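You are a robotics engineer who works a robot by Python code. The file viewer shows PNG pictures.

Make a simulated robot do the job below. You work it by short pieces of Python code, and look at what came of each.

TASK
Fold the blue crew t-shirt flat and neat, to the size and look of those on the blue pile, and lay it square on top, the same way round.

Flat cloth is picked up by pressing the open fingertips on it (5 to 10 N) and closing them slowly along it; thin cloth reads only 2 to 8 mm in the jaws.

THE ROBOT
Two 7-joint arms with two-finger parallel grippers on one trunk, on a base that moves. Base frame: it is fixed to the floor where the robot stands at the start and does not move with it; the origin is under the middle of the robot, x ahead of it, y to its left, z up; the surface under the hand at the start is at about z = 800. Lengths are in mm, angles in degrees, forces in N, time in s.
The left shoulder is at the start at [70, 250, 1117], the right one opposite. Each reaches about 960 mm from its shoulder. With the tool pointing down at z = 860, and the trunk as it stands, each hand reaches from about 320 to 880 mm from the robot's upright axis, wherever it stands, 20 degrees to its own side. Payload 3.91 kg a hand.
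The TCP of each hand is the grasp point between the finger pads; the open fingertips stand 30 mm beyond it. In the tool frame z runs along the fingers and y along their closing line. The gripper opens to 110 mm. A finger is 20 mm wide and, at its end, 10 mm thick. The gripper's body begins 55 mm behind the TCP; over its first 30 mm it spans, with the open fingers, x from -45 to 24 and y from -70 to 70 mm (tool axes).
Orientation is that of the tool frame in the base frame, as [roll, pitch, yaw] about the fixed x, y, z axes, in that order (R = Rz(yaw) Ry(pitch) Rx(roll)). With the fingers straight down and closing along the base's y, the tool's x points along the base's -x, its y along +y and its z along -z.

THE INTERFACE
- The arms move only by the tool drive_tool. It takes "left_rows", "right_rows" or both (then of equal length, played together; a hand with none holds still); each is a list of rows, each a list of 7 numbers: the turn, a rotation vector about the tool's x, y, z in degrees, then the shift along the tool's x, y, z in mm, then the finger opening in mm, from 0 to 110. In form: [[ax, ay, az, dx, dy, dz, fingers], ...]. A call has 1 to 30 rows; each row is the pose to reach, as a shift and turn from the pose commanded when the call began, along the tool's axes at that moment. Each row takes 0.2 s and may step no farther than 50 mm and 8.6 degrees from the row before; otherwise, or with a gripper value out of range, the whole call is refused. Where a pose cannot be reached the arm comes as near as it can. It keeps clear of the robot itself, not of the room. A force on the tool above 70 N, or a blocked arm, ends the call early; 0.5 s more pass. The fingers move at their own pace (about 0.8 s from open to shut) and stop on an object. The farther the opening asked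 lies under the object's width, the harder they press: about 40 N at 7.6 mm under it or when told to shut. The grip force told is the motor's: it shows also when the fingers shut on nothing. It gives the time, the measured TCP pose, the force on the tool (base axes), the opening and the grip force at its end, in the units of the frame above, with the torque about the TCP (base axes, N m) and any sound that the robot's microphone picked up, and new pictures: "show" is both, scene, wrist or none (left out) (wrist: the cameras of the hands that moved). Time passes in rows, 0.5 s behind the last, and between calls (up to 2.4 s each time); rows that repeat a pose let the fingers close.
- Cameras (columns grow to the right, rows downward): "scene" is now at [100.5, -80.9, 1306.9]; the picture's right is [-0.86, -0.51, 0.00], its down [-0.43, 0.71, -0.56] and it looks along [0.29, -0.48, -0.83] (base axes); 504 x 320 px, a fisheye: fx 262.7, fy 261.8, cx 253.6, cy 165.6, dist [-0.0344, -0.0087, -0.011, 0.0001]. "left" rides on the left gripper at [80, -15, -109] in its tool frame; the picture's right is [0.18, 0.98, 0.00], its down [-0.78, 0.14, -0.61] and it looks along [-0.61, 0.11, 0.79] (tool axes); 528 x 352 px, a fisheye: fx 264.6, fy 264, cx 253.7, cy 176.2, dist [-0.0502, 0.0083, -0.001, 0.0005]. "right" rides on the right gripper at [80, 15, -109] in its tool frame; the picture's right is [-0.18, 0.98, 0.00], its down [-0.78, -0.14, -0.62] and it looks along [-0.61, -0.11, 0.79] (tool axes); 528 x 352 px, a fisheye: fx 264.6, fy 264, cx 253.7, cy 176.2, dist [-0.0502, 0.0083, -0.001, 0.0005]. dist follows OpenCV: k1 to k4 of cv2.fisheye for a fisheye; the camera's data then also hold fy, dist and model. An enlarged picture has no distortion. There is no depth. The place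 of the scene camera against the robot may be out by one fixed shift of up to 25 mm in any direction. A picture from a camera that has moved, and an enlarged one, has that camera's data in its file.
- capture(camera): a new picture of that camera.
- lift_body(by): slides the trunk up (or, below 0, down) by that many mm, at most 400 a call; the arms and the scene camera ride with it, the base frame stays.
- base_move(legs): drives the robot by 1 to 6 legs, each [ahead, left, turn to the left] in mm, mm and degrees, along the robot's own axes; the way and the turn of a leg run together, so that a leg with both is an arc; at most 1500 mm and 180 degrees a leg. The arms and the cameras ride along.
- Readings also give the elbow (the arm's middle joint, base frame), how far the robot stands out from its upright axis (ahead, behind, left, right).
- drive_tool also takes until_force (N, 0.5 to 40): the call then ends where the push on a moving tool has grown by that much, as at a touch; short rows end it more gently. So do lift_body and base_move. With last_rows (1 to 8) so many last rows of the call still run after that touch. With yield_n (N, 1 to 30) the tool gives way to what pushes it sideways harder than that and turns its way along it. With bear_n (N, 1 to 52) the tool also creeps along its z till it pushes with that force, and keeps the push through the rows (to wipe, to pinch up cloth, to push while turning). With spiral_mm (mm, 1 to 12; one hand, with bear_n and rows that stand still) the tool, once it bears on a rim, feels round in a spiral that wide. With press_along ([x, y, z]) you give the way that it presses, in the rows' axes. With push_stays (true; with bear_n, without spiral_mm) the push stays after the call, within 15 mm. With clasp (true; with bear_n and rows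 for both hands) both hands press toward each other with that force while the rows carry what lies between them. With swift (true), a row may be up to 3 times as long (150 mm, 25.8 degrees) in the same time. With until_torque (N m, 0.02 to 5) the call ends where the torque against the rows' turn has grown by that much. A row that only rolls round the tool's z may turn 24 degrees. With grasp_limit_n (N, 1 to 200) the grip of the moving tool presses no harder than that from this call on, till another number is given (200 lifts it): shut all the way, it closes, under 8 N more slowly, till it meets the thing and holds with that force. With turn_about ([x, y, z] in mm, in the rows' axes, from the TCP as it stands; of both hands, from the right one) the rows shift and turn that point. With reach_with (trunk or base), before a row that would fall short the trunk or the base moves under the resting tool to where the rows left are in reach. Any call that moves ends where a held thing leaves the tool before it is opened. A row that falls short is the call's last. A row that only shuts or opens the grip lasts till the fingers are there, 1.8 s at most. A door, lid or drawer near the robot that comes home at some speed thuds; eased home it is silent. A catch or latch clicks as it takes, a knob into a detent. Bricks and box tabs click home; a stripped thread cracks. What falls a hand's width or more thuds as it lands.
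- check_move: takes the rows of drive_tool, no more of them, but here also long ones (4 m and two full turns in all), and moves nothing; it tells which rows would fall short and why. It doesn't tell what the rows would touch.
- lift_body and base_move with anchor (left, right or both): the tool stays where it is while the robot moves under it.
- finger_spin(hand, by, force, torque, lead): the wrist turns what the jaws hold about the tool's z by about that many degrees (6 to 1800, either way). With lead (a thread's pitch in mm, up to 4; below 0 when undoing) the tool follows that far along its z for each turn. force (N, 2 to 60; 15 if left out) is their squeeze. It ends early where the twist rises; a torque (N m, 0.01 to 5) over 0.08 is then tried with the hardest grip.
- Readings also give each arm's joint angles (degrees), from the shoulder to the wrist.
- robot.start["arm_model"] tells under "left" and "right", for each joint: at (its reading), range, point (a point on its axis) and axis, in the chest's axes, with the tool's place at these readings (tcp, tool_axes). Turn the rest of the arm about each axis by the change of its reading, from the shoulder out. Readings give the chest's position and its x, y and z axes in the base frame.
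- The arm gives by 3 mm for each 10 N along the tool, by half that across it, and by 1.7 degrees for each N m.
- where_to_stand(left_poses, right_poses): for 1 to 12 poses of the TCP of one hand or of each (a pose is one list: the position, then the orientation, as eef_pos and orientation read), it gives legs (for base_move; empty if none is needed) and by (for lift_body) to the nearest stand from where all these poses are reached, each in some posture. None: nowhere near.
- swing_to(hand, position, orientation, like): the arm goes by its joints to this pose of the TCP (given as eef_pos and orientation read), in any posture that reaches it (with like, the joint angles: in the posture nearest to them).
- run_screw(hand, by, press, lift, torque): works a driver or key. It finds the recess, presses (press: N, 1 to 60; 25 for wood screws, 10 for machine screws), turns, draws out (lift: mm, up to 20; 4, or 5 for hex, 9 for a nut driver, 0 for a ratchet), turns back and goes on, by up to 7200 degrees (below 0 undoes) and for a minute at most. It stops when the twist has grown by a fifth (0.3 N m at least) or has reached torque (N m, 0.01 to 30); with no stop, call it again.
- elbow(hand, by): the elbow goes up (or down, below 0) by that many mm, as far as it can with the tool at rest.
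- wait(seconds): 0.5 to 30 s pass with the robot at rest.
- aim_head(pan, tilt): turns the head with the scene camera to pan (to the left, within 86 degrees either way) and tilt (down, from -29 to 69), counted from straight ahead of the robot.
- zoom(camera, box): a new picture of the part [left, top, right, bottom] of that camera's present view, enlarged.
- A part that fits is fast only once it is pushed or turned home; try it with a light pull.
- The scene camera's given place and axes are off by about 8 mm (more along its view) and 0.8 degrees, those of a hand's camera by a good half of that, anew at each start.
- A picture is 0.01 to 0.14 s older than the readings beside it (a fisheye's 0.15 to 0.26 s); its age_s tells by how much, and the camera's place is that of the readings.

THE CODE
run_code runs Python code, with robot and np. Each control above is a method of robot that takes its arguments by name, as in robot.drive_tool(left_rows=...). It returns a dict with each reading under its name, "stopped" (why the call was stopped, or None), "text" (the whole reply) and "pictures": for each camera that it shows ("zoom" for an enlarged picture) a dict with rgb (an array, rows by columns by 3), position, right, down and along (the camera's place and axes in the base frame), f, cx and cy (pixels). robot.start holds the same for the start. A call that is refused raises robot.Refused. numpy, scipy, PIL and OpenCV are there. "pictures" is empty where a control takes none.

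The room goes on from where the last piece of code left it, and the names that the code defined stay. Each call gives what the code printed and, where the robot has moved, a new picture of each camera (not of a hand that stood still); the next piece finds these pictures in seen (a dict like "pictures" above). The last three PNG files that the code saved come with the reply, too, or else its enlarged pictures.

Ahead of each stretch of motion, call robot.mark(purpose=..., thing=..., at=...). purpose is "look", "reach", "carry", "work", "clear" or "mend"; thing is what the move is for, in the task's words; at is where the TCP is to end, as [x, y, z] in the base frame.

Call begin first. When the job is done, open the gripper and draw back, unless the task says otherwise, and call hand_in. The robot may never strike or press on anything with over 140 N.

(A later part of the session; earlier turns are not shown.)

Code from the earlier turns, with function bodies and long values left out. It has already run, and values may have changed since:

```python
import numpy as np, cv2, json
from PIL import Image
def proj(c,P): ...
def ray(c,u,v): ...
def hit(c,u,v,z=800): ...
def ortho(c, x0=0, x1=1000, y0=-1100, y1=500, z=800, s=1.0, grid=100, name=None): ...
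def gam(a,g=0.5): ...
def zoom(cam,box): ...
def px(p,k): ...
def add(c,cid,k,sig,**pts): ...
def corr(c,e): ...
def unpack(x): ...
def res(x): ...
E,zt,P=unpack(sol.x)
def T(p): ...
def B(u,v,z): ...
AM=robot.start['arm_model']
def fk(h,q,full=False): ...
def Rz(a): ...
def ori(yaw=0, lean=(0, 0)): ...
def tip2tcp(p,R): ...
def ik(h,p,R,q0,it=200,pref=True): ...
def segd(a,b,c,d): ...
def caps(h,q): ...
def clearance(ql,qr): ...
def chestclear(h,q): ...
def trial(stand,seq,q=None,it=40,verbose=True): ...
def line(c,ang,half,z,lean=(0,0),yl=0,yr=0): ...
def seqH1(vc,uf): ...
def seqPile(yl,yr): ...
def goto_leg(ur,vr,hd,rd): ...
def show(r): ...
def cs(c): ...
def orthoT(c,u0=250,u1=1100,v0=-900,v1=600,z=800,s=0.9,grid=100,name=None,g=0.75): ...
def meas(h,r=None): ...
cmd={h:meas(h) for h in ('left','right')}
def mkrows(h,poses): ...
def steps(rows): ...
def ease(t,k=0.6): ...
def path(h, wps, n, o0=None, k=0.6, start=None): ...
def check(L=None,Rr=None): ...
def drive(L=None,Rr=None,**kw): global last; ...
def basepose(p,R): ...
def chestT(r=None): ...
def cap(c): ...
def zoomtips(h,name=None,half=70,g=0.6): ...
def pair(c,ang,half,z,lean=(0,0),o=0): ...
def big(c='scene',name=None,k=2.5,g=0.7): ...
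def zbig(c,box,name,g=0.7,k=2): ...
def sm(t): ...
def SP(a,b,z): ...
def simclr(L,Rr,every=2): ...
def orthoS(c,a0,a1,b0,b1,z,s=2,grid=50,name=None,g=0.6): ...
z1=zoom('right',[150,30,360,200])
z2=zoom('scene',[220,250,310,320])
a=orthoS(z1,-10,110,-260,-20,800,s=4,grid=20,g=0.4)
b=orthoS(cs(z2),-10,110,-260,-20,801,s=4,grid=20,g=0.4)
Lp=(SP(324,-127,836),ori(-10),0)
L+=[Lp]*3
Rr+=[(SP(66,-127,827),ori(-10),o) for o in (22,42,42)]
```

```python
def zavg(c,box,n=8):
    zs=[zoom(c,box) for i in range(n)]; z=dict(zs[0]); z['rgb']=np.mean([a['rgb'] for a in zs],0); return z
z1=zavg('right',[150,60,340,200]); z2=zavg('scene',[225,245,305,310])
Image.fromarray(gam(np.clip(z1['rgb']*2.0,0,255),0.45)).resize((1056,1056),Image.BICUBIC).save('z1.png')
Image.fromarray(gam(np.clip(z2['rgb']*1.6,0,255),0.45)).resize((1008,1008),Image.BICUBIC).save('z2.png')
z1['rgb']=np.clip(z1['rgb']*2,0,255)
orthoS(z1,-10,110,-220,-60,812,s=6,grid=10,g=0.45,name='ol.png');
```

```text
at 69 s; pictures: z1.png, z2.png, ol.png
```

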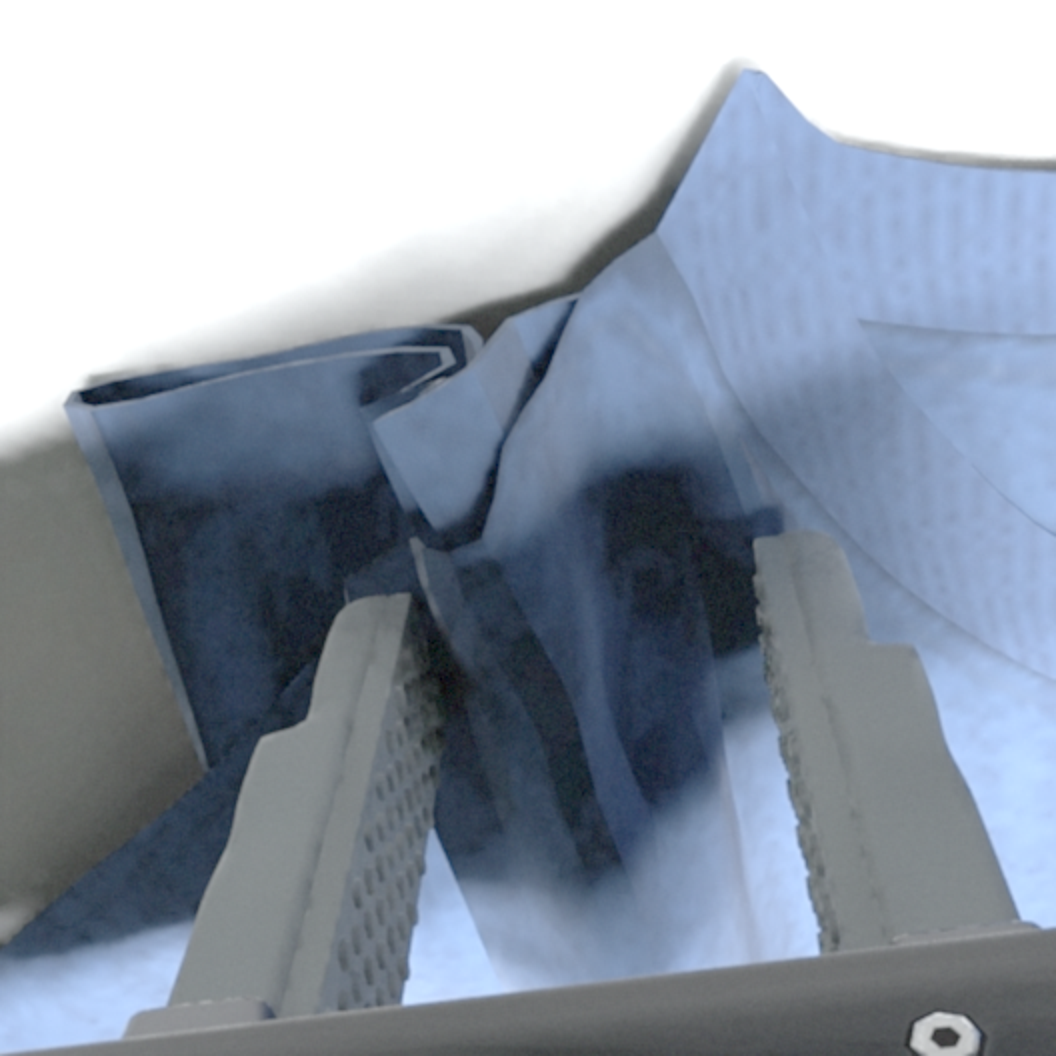

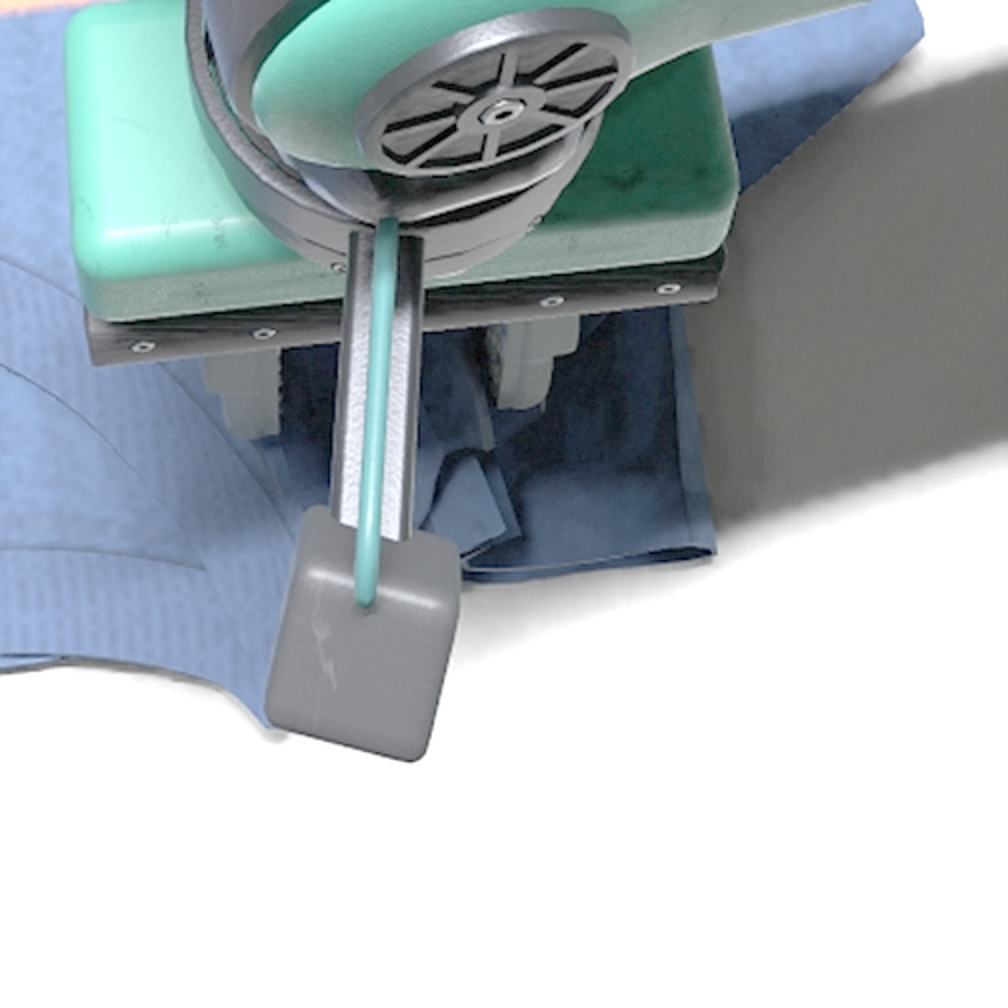

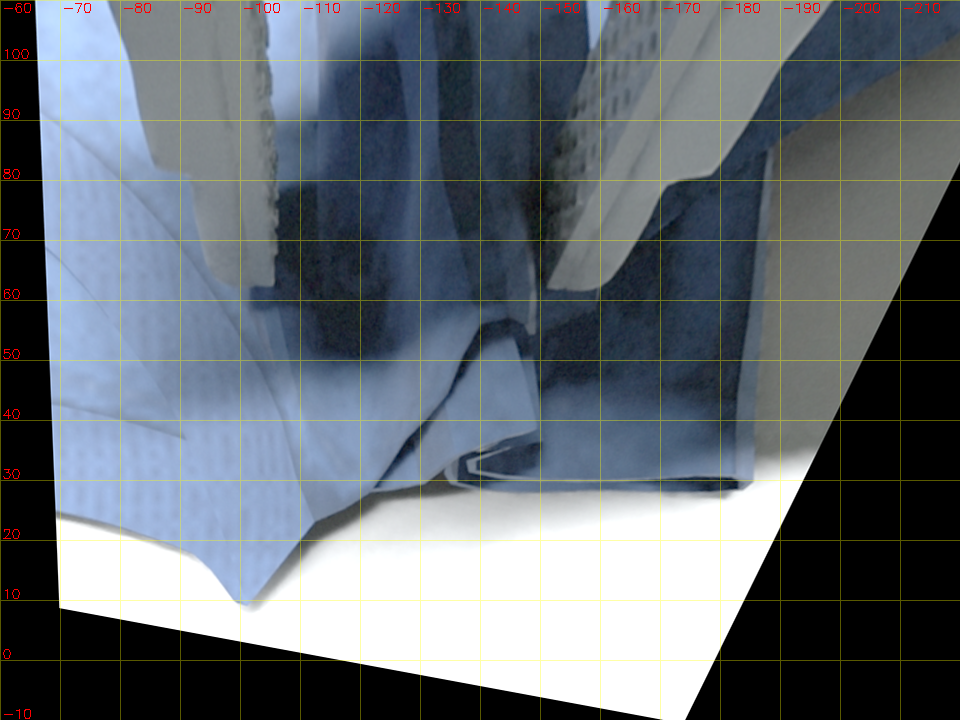

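```python
robot.mark(purpose="mend",thing="blue crew t-shirt",at=basepose(SP(66,-131,803),ori(-10))[0])
r=drive(Rr=[(SP(66,-130,824),ori(-10),47),(SP(66,-131,816),ori(-10),47),(SP(66,-131,809),ori(-10),47)])
ops=[47]*5+[41,35,29,23,17,11,0,0]
r=drive(Rr=[(*cmd['right'],o) for o in ops],bear_n=9)
z1=zavg('right',[170,60,340,200],4); Image.fromarray(gam(np.clip(z1['rgb']*2.0,0,255),0.45)).resize((1056,1056),Image.BICUBIC).save('z0.png')
robot.mark(purpose="work",thing="blue crew t-shirt",at=basepose(SP(325,-90,900),ori(-10))[0])
r=drive(L=path('left',[(SP(325,-92,902),ori(-10),0)],6,o0=0),Rr=path('right',[(SP(66,-92,862),ori(-10),0)],6,o0=0))
z1=zavg('right',[150,30,360,200],4); Image.fromarray(gam(np.clip(z1['rgb']*1.6,0,255),0.45)).resize((1056,1056),Image.BICUBIC).save('z1.png')
zbig('scene',[150,190,330,320],'z2.png',g=0.5);
```

```text
t 69.9 stopped None
left tip [ 741.9 -515.5  833. ] z [  -1.    0. -100.] x [-98.  18.   1.] F [-0.1 -0.1  0.4] open 4.9 32.0 q [  82    9 -105   76  -93   72 -112] elb [ 650.4 -173.5 1168.9]
right tip [ 486.3 -475.3  806.1] z [  -0.   -1. -100.] x [-98.  18.   0.] F [ 0.4 -0.8  2.3] open 46.7 0.6 q [ 59  25 -94 122  57 -91  99] elb [ 457.6 -842.6 1033. ]
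base [ 142.6 -383.4] -9.6 chest z 1226.7
["right joints allow a turn about the tool's z of: [90.0, -300.0]"]
t 72.8 stopped None
left tip [ 741.7 -515.2  833. ] z [  -1.    0. -100.] x [-98.  18.   1.] F [-0.   0.2  0.1] open 4.9 32.5 q [  82    9 -105   76  -93   72 -112] elb [ 650.4 -173.5 1168.9]
right tip [ 487.2 -474.5  804.7] z [   1.   -0. -100.] x [-98.  18.  -1.] F [0.4 1.3 9.2] open 7.5 23.3 q [ 58  25 -94 122  56 -91  99] elb [ 456.5 -842.8 1030.8]
base [ 142.5 -383.3] -9.6 chest z 1226.7
["right joints allow a turn about the tool's z of: [100.0, -300.0]"]
t 74.6 stopped None
left tip [ 750.  -480.5  899. ] z [  -1.    0. -100.] x [-98.  18.   1.] F [-0.8  0.1 -0.3] open 4.9 32.0 q [  88   15 -103   83  -90   77 -112] elb [ 654.5 -131.3 1208. ]
right tip [ 493.5 -436.3  859. ] z [  -1.    0. -100.] x [-99.  17.   1.] F [ 0.7 -0.2 -0.3] open 7.2 22.4 q [ 62  18 -89 122  63 -97 102] elb [ 488.  -804.1 1043.9]
base [ 142.6 -383.4] -9.6 chest z 1226.7
["left joints allow a turn about the tool's z of: [60.0, -280.0]", "right joints allow a turn about the tool's z of: [80.0, -280.0]"]
at 75 s; pictures: scene, right, left, z0.png, z1.png, z2.png
```

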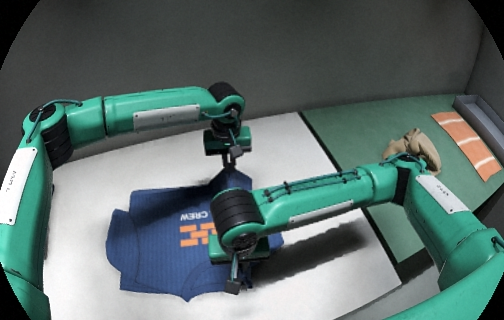

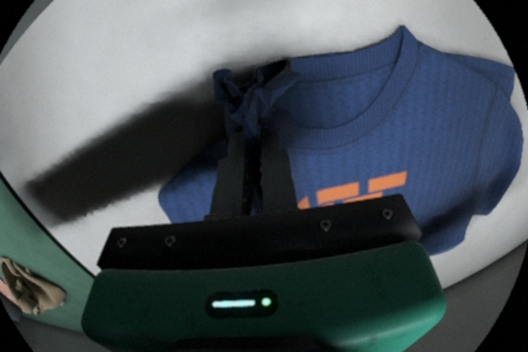

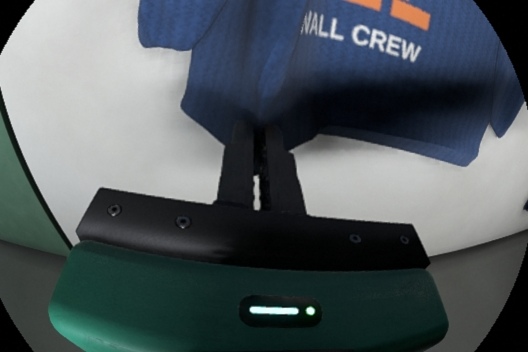

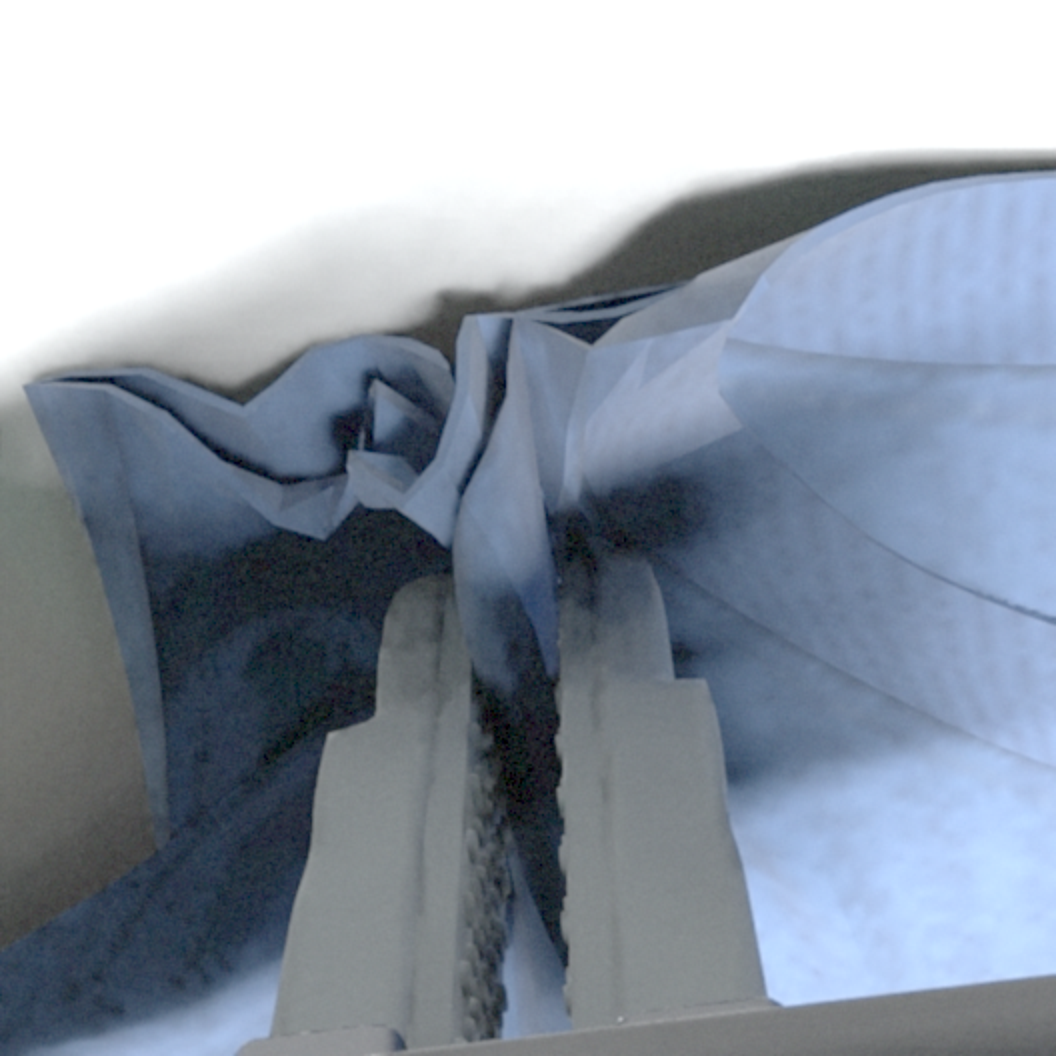

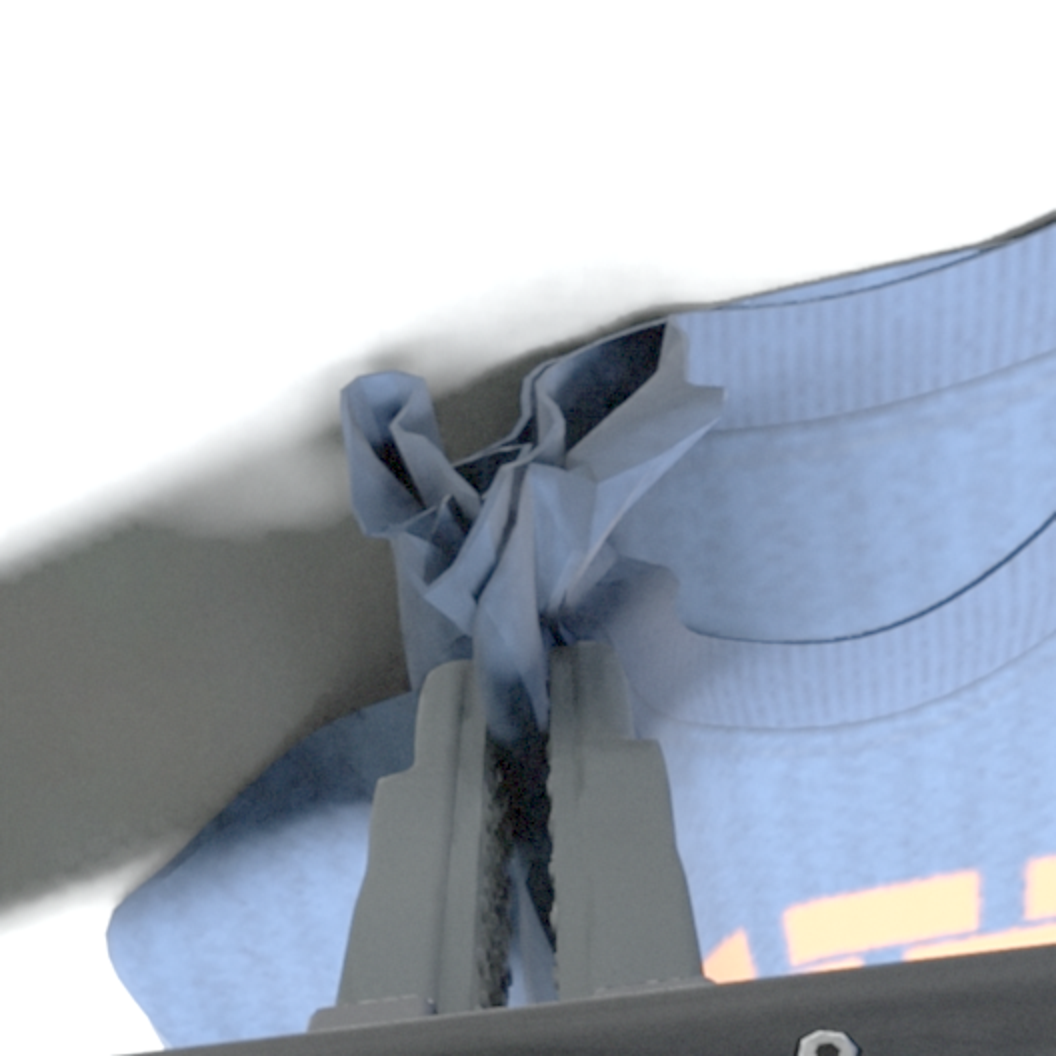

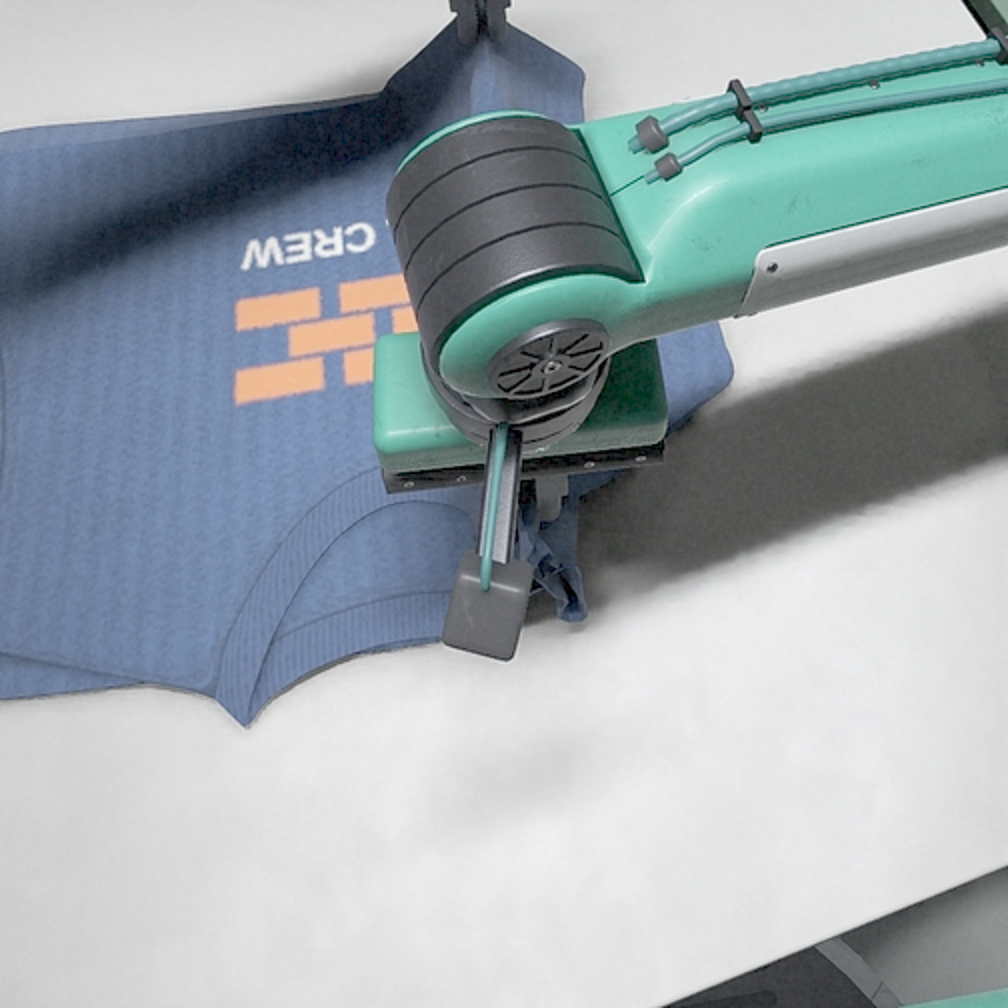

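```python
robot.mark(purpose="look",thing="room over the blue pile",at=basepose(*meas('left'))[0])
r=robot.aim_head(pan=15,tilt=8); last=r
Image.fromarray(gam(r['pictures']['scene']['rgb'],0.5)).resize((1260,800),Image.BICUBIC).save('h.png')
cmd={h:meas(h) for h in AM}
pl,_=cmd['left']; pr,_=cmd['right']; print(pl,pr,np.linalg.norm(pl-pr))
DH=np.linalg.norm((pl-pr)[:2]); print(DH)
PA=1.3; Fp=Rz(PA)@np.array([1.,0,0]); Gp=Rz(90)@Fp
def hang(c,ang,z,dz=32):
    d=Rz(ang)@np.array([1.,0,0]); c=np.array([c[0],c[1],z])
    return (c+DH/2*d+[0,0,4],ori(ang),0),(c-DH/2*d+[0,0,-1-dz],ori(ang),0)
l,rr=hang((703,-385),PA+0.4,1350)
L=path('left',[l],22,o0=0); Rr=path('right',[rr],22,o0=0)
simclr(L,Rr); t=check(L,Rr)
```

```text
[ 750.  -480.6  898.8] [ 493.4 -436.3  858.7] 263.4268949225541
260.3567591081288
clearance [97, 97, 96, 96, 95, 96, 96, 96, 97, 97, 89] {'left': array([ 119.1,   14.2,  -89.7,   53. ,  -71.1,  112.5, -126.2]), 'right': array([ 110.3,    6.1,  -65.7,   93.5,  113.7, -113. ,   85.7])}
{'left_rows': (np.float64(27.9), np.float64(0.7)), 'right_rows': (np.float64(27.6), np.float64(0.7))}
every row is in reach
at 76 s; pictures: scene, h.png
```

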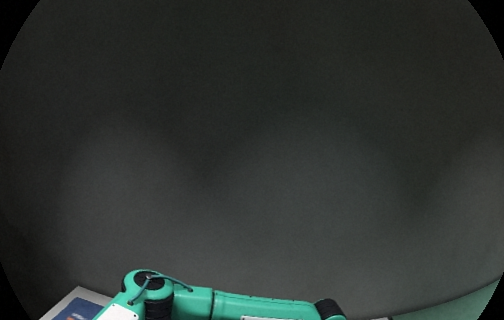

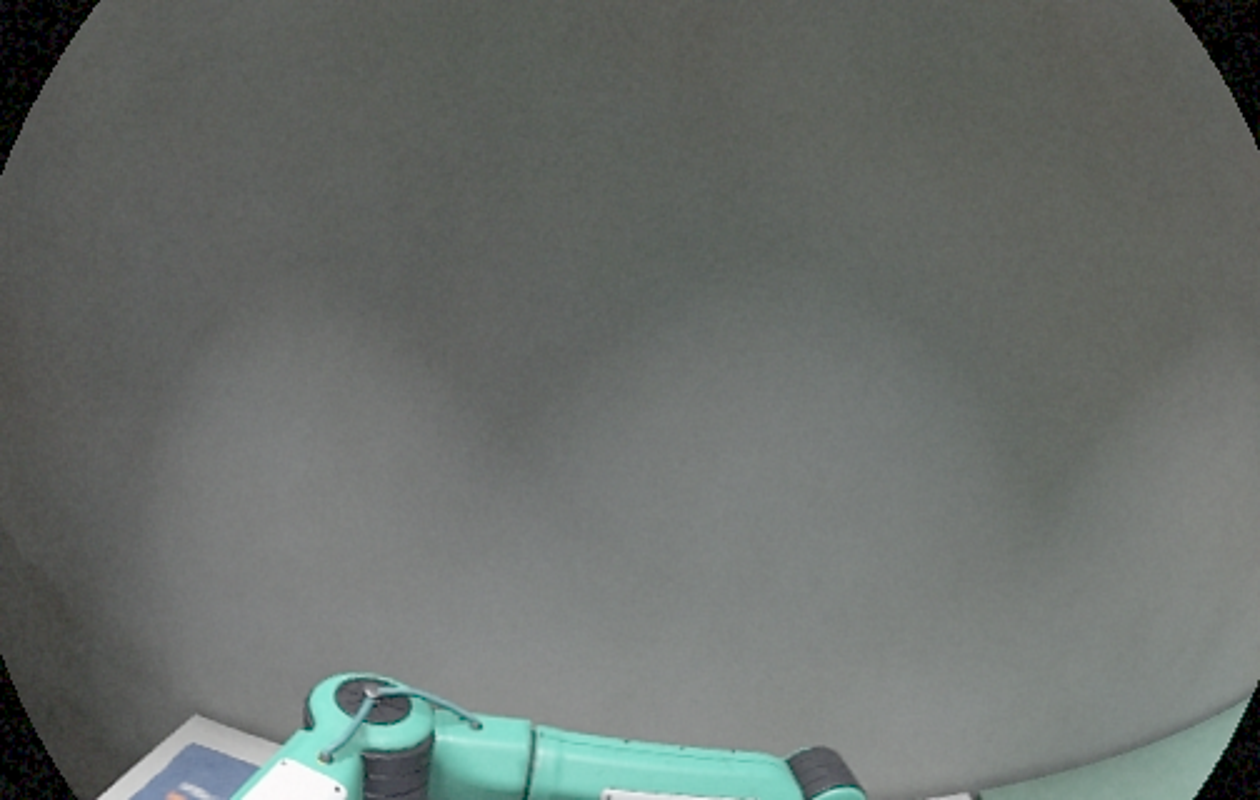

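```python
robot.mark(purpose="carry",thing="blue crew t-shirt",at=basepose(*l[:2])[0])
r=robot.aim_head(pan=14,tilt=42); last=r
r=drive(L,Rr)
big()
zbig('right',[120,0,400,220],'z1.png',g=0.45)
zbig('left',[120,0,400,220],'z2.png',g=0.45);
```

```text
t 82.5 stopped None
left tip [ 831.9 -380.8 1354.2] z [   0.   -0. -100.] x [-100.   -3.   -0.] F [-1.3  0.1 -1. ] open 4.9 32.0 q [ 124   14  -97   52  -64  110 -128] elb [ 591.9 -125.8 1441. ]
right tip [ 571.4 -386.4 1317. ] z [   0.   -0. -100.] x [-100.   -3.   -0.] F [2.1 0.1 0. ] open 7.2 21.7 q [ 122    8  -78   92  123 -104   80] elb [ 495.6 -735.9 1441. ]
base [ 142.6 -383.4] -9.6 chest z 1226.3
["left joints allow a turn about the tool's z of: [40.0, -310.0]", "right joints allow a turn about the tool's z of: [120.0, -250.0]"]
at 83 s; pictures: scene, right, left, big_scene.png, z1.png, z2.png
```

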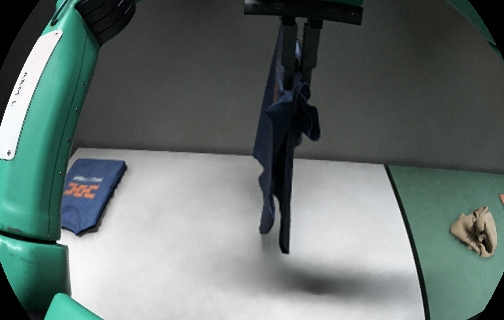

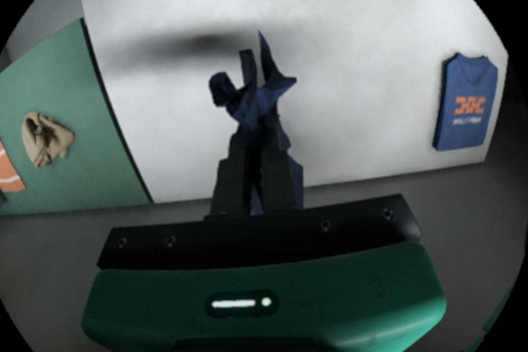

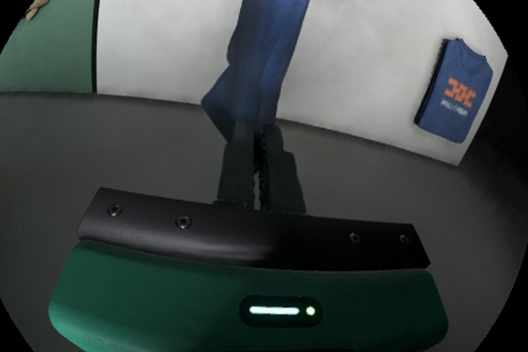

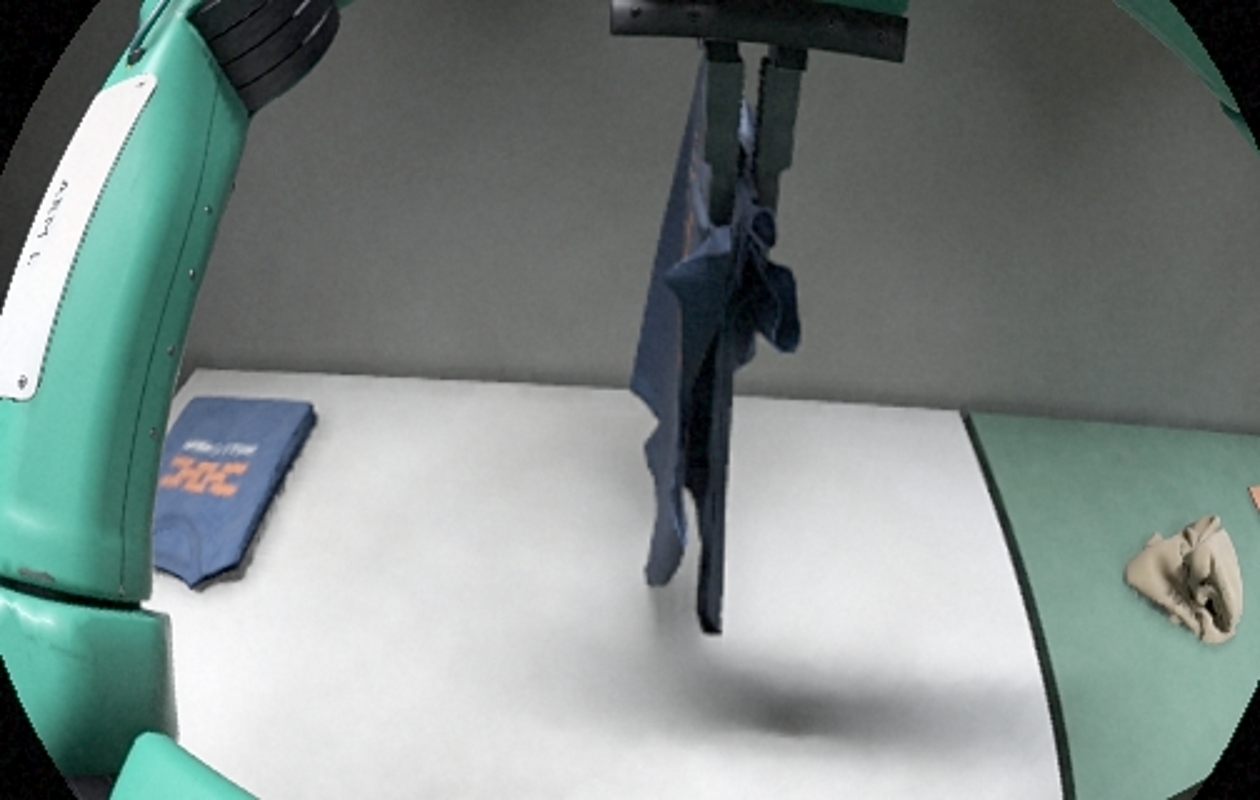

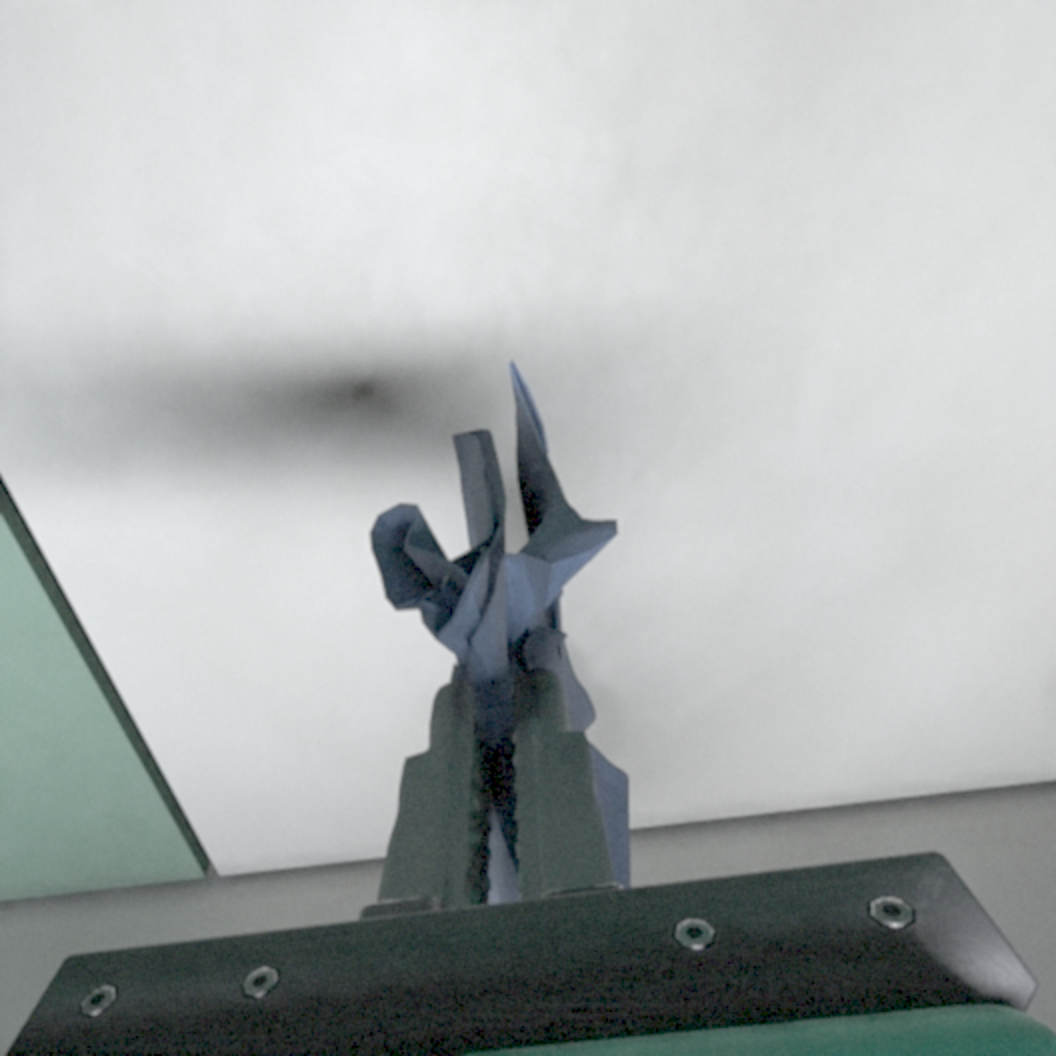

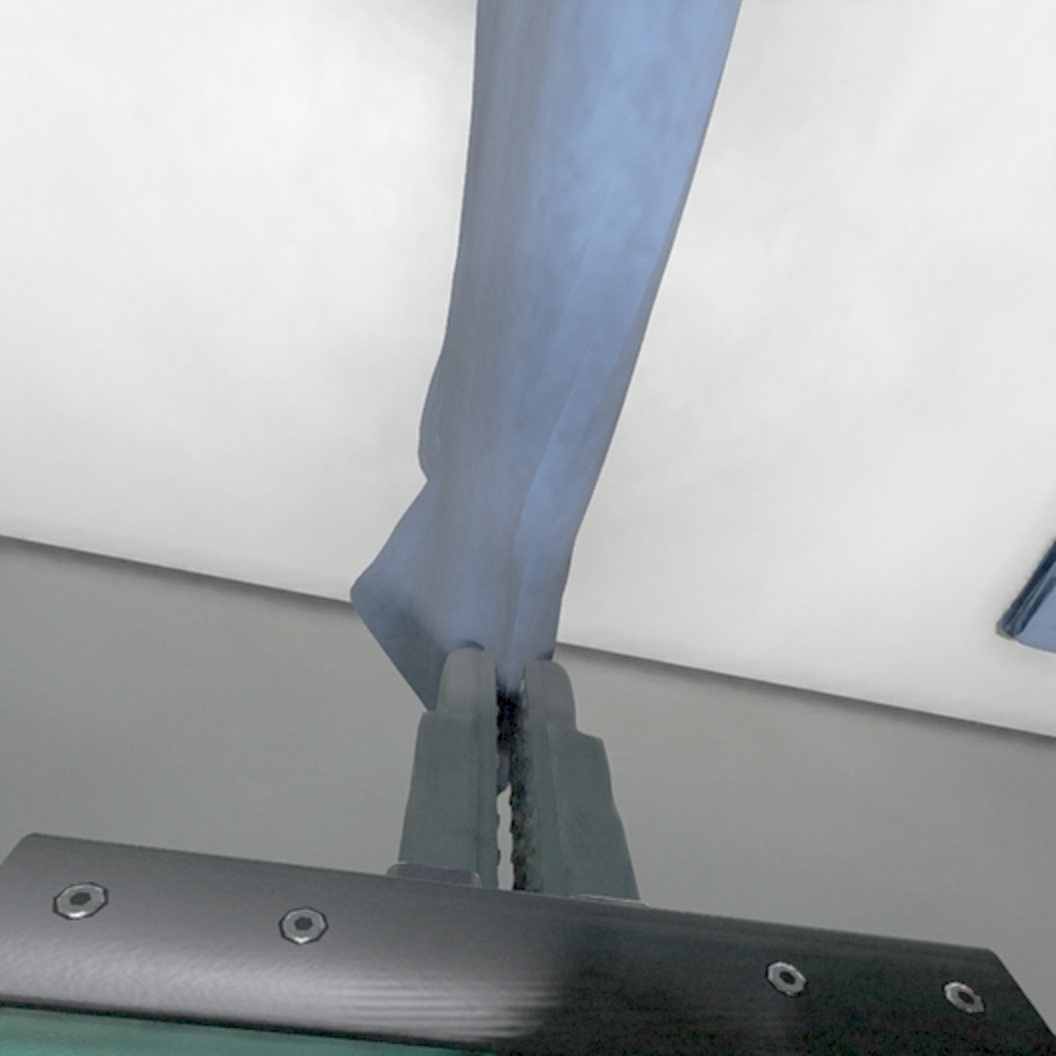

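```python
def zsave(c,box,name,n=4,gain=1.5,g=0.5,size=1008):
    z=zavg(c,box,n); Image.fromarray(gam(np.clip(z['rgb']*gain,0,255),g)).resize((size,size),Image.BICUBIC).save(name); return z
ZA=zsave('scene',[225,150,335,260],'z1.png')
ZB=zsave('scene',[235,55,345,165],'z2.png',gain=2.2)
ZC=zsave('right',[215,20,315,120],'z3.png',gain=2,size=1056)
```

```text
at 83 s; pictures: z1.png, z2.png, z3.png
```

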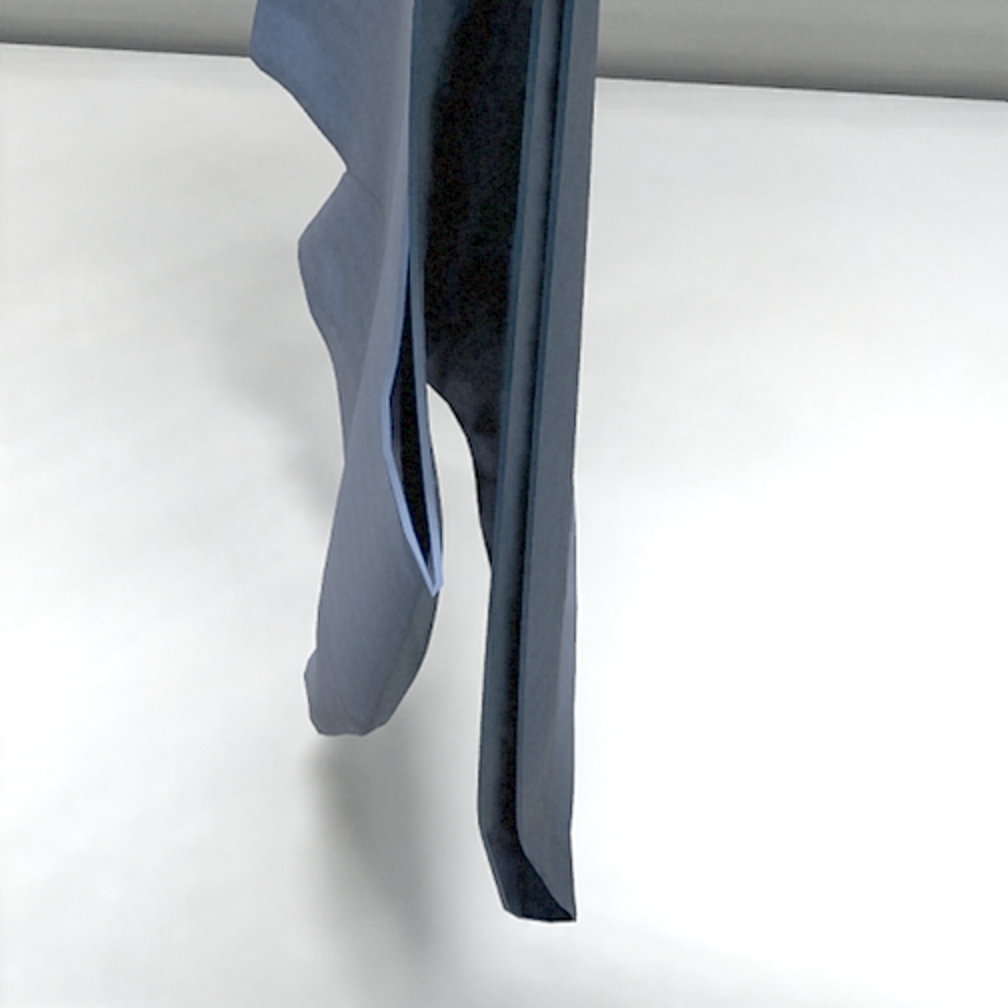

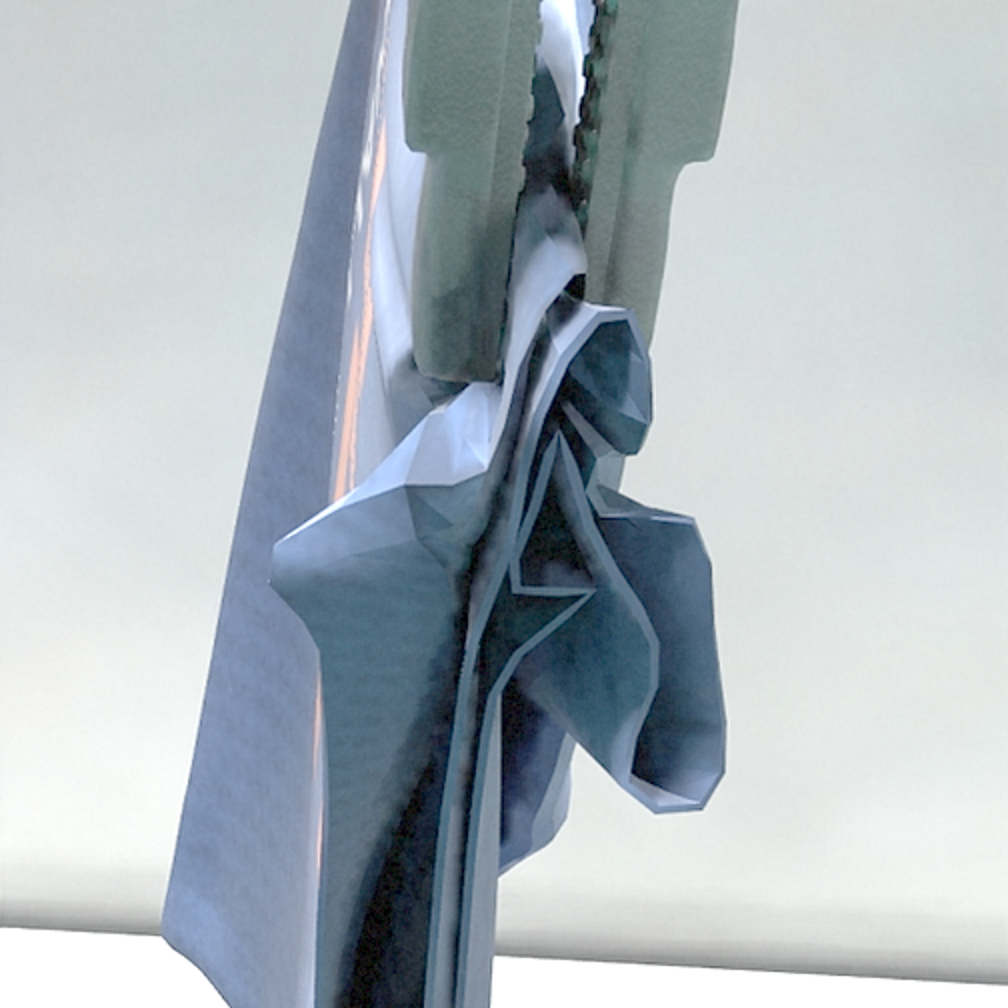

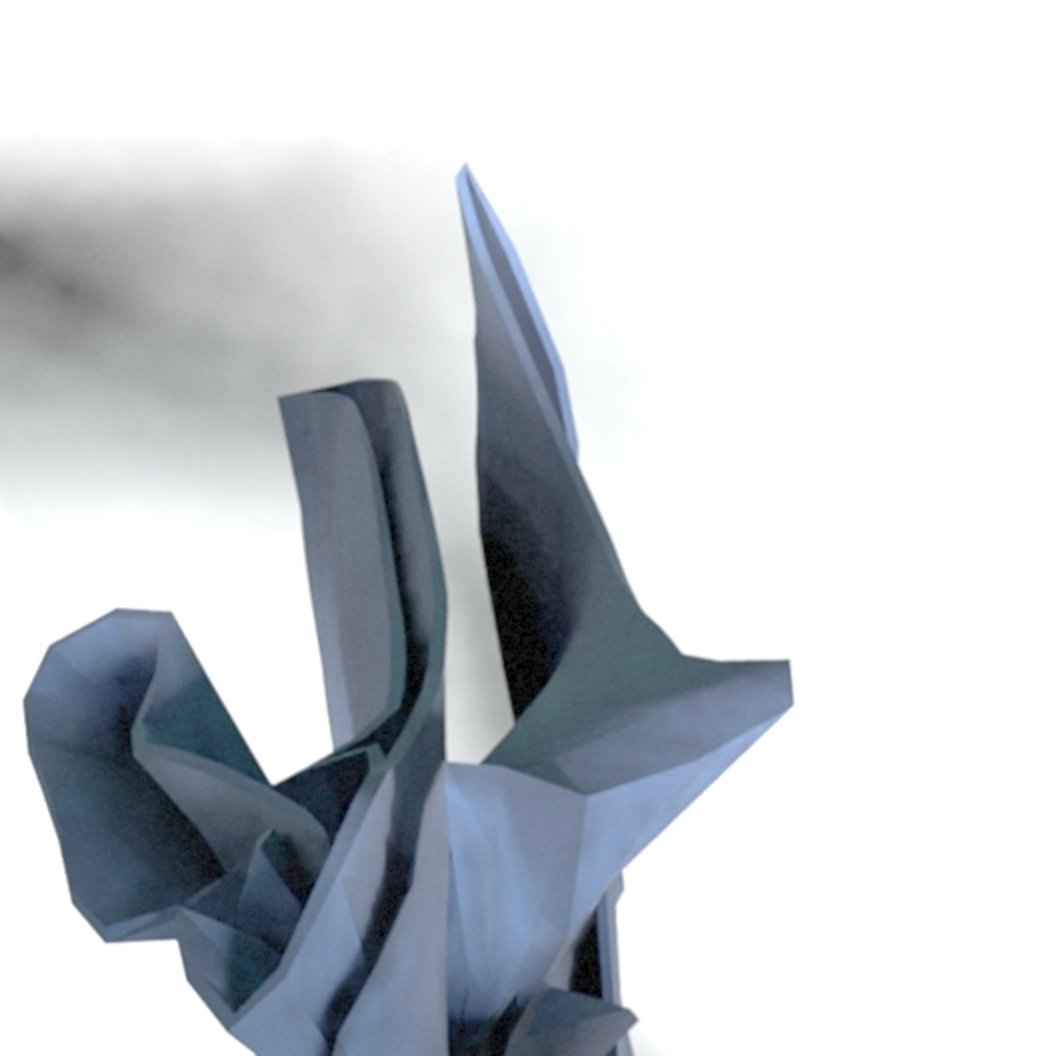

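```python
leg=goto_leg(226,158,-9.6,last); print(leg)
robot.mark(purpose="carry",thing="blue crew t-shirt",at=B(915,160,1384).tolist())
r=robot.base_move(legs=[leg]); last=r; show(r); cmd={h:meas(h) for h in AM}
```

```text
[-8.024249920846213, 547.7641749346191, 0.0]
t 86.6 stopped None
left tip [ 914.7  143.8 1353.8] z [   0.   -0. -100.] x [-100.   -3.    0.] F [-1.  -0.1 -0.4] open 4.9 31.5 q [ 123   14  -97   52  -64  110 -128] elb [ 676.2  398.5 1440.8]
right tip [ 654.8  139.2 1316.2] z [   0.   -1. -100.] x [-100.   -2.   -0.] F [ 1.4  0.1 -0.7] open 7.2 21.7 q [ 122    8  -78   92  123 -104   80] elb [ 576.8 -211.2 1441. ]
base [225.3 141.5] -10.0 chest z 1226.5
at 87 s; pictures: scene, right, left
```

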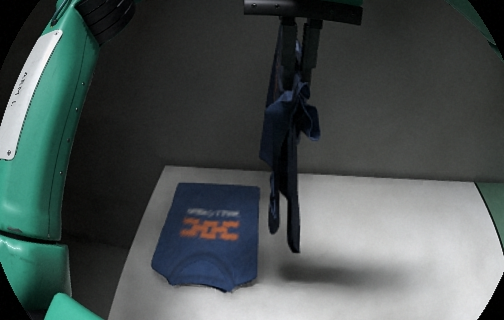

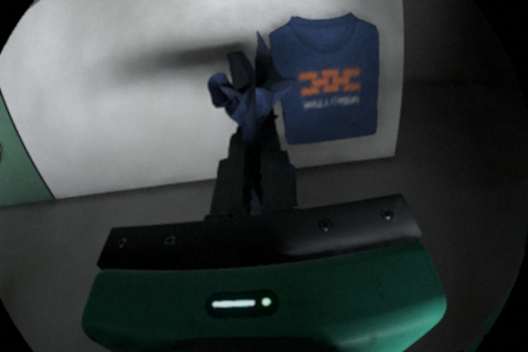

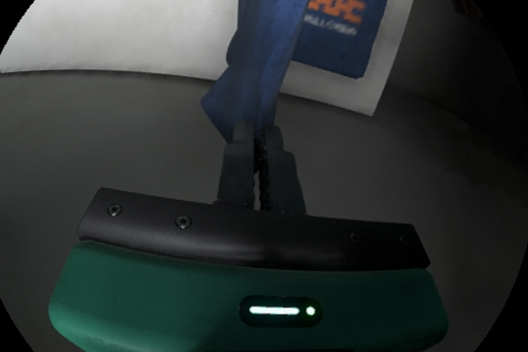

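```python
def cs(c,r=None):
    r=r or last; e=E['scene'].copy(); e[6:9]=Rz(r['robot x, y, heading'][2])@e[6:9]; return corr(c,e)
ZS=zavg('scene',[135,160,305,315],3); ZR=zavg('right',[250,5,410,165],3); ZL=zavg('left',[280,0,420,125],3)
ims=[orthoT(c,u0=540,u1=1040,v0=100,v1=560,z=832,s=1.5,grid=50,g=0.5) for c in (cs(ZS),corr(ZR,E['right']),corr(ZL,E['left']))]
Image.fromarray(np.hstack(ims)).save('ol.png')
ims=[orthoT(c,u0=540,u1=1100,v0=100,v1=600,z=800,s=1.3,grid=50,g=0.5) for c in (cs(ZS),corr(ZR,E['right']),corr(ZL,E['left']))]
Image.fromarray(np.hstack(ims)).save('or.png')
```

```text
at 89 s; pictures: or.png
```

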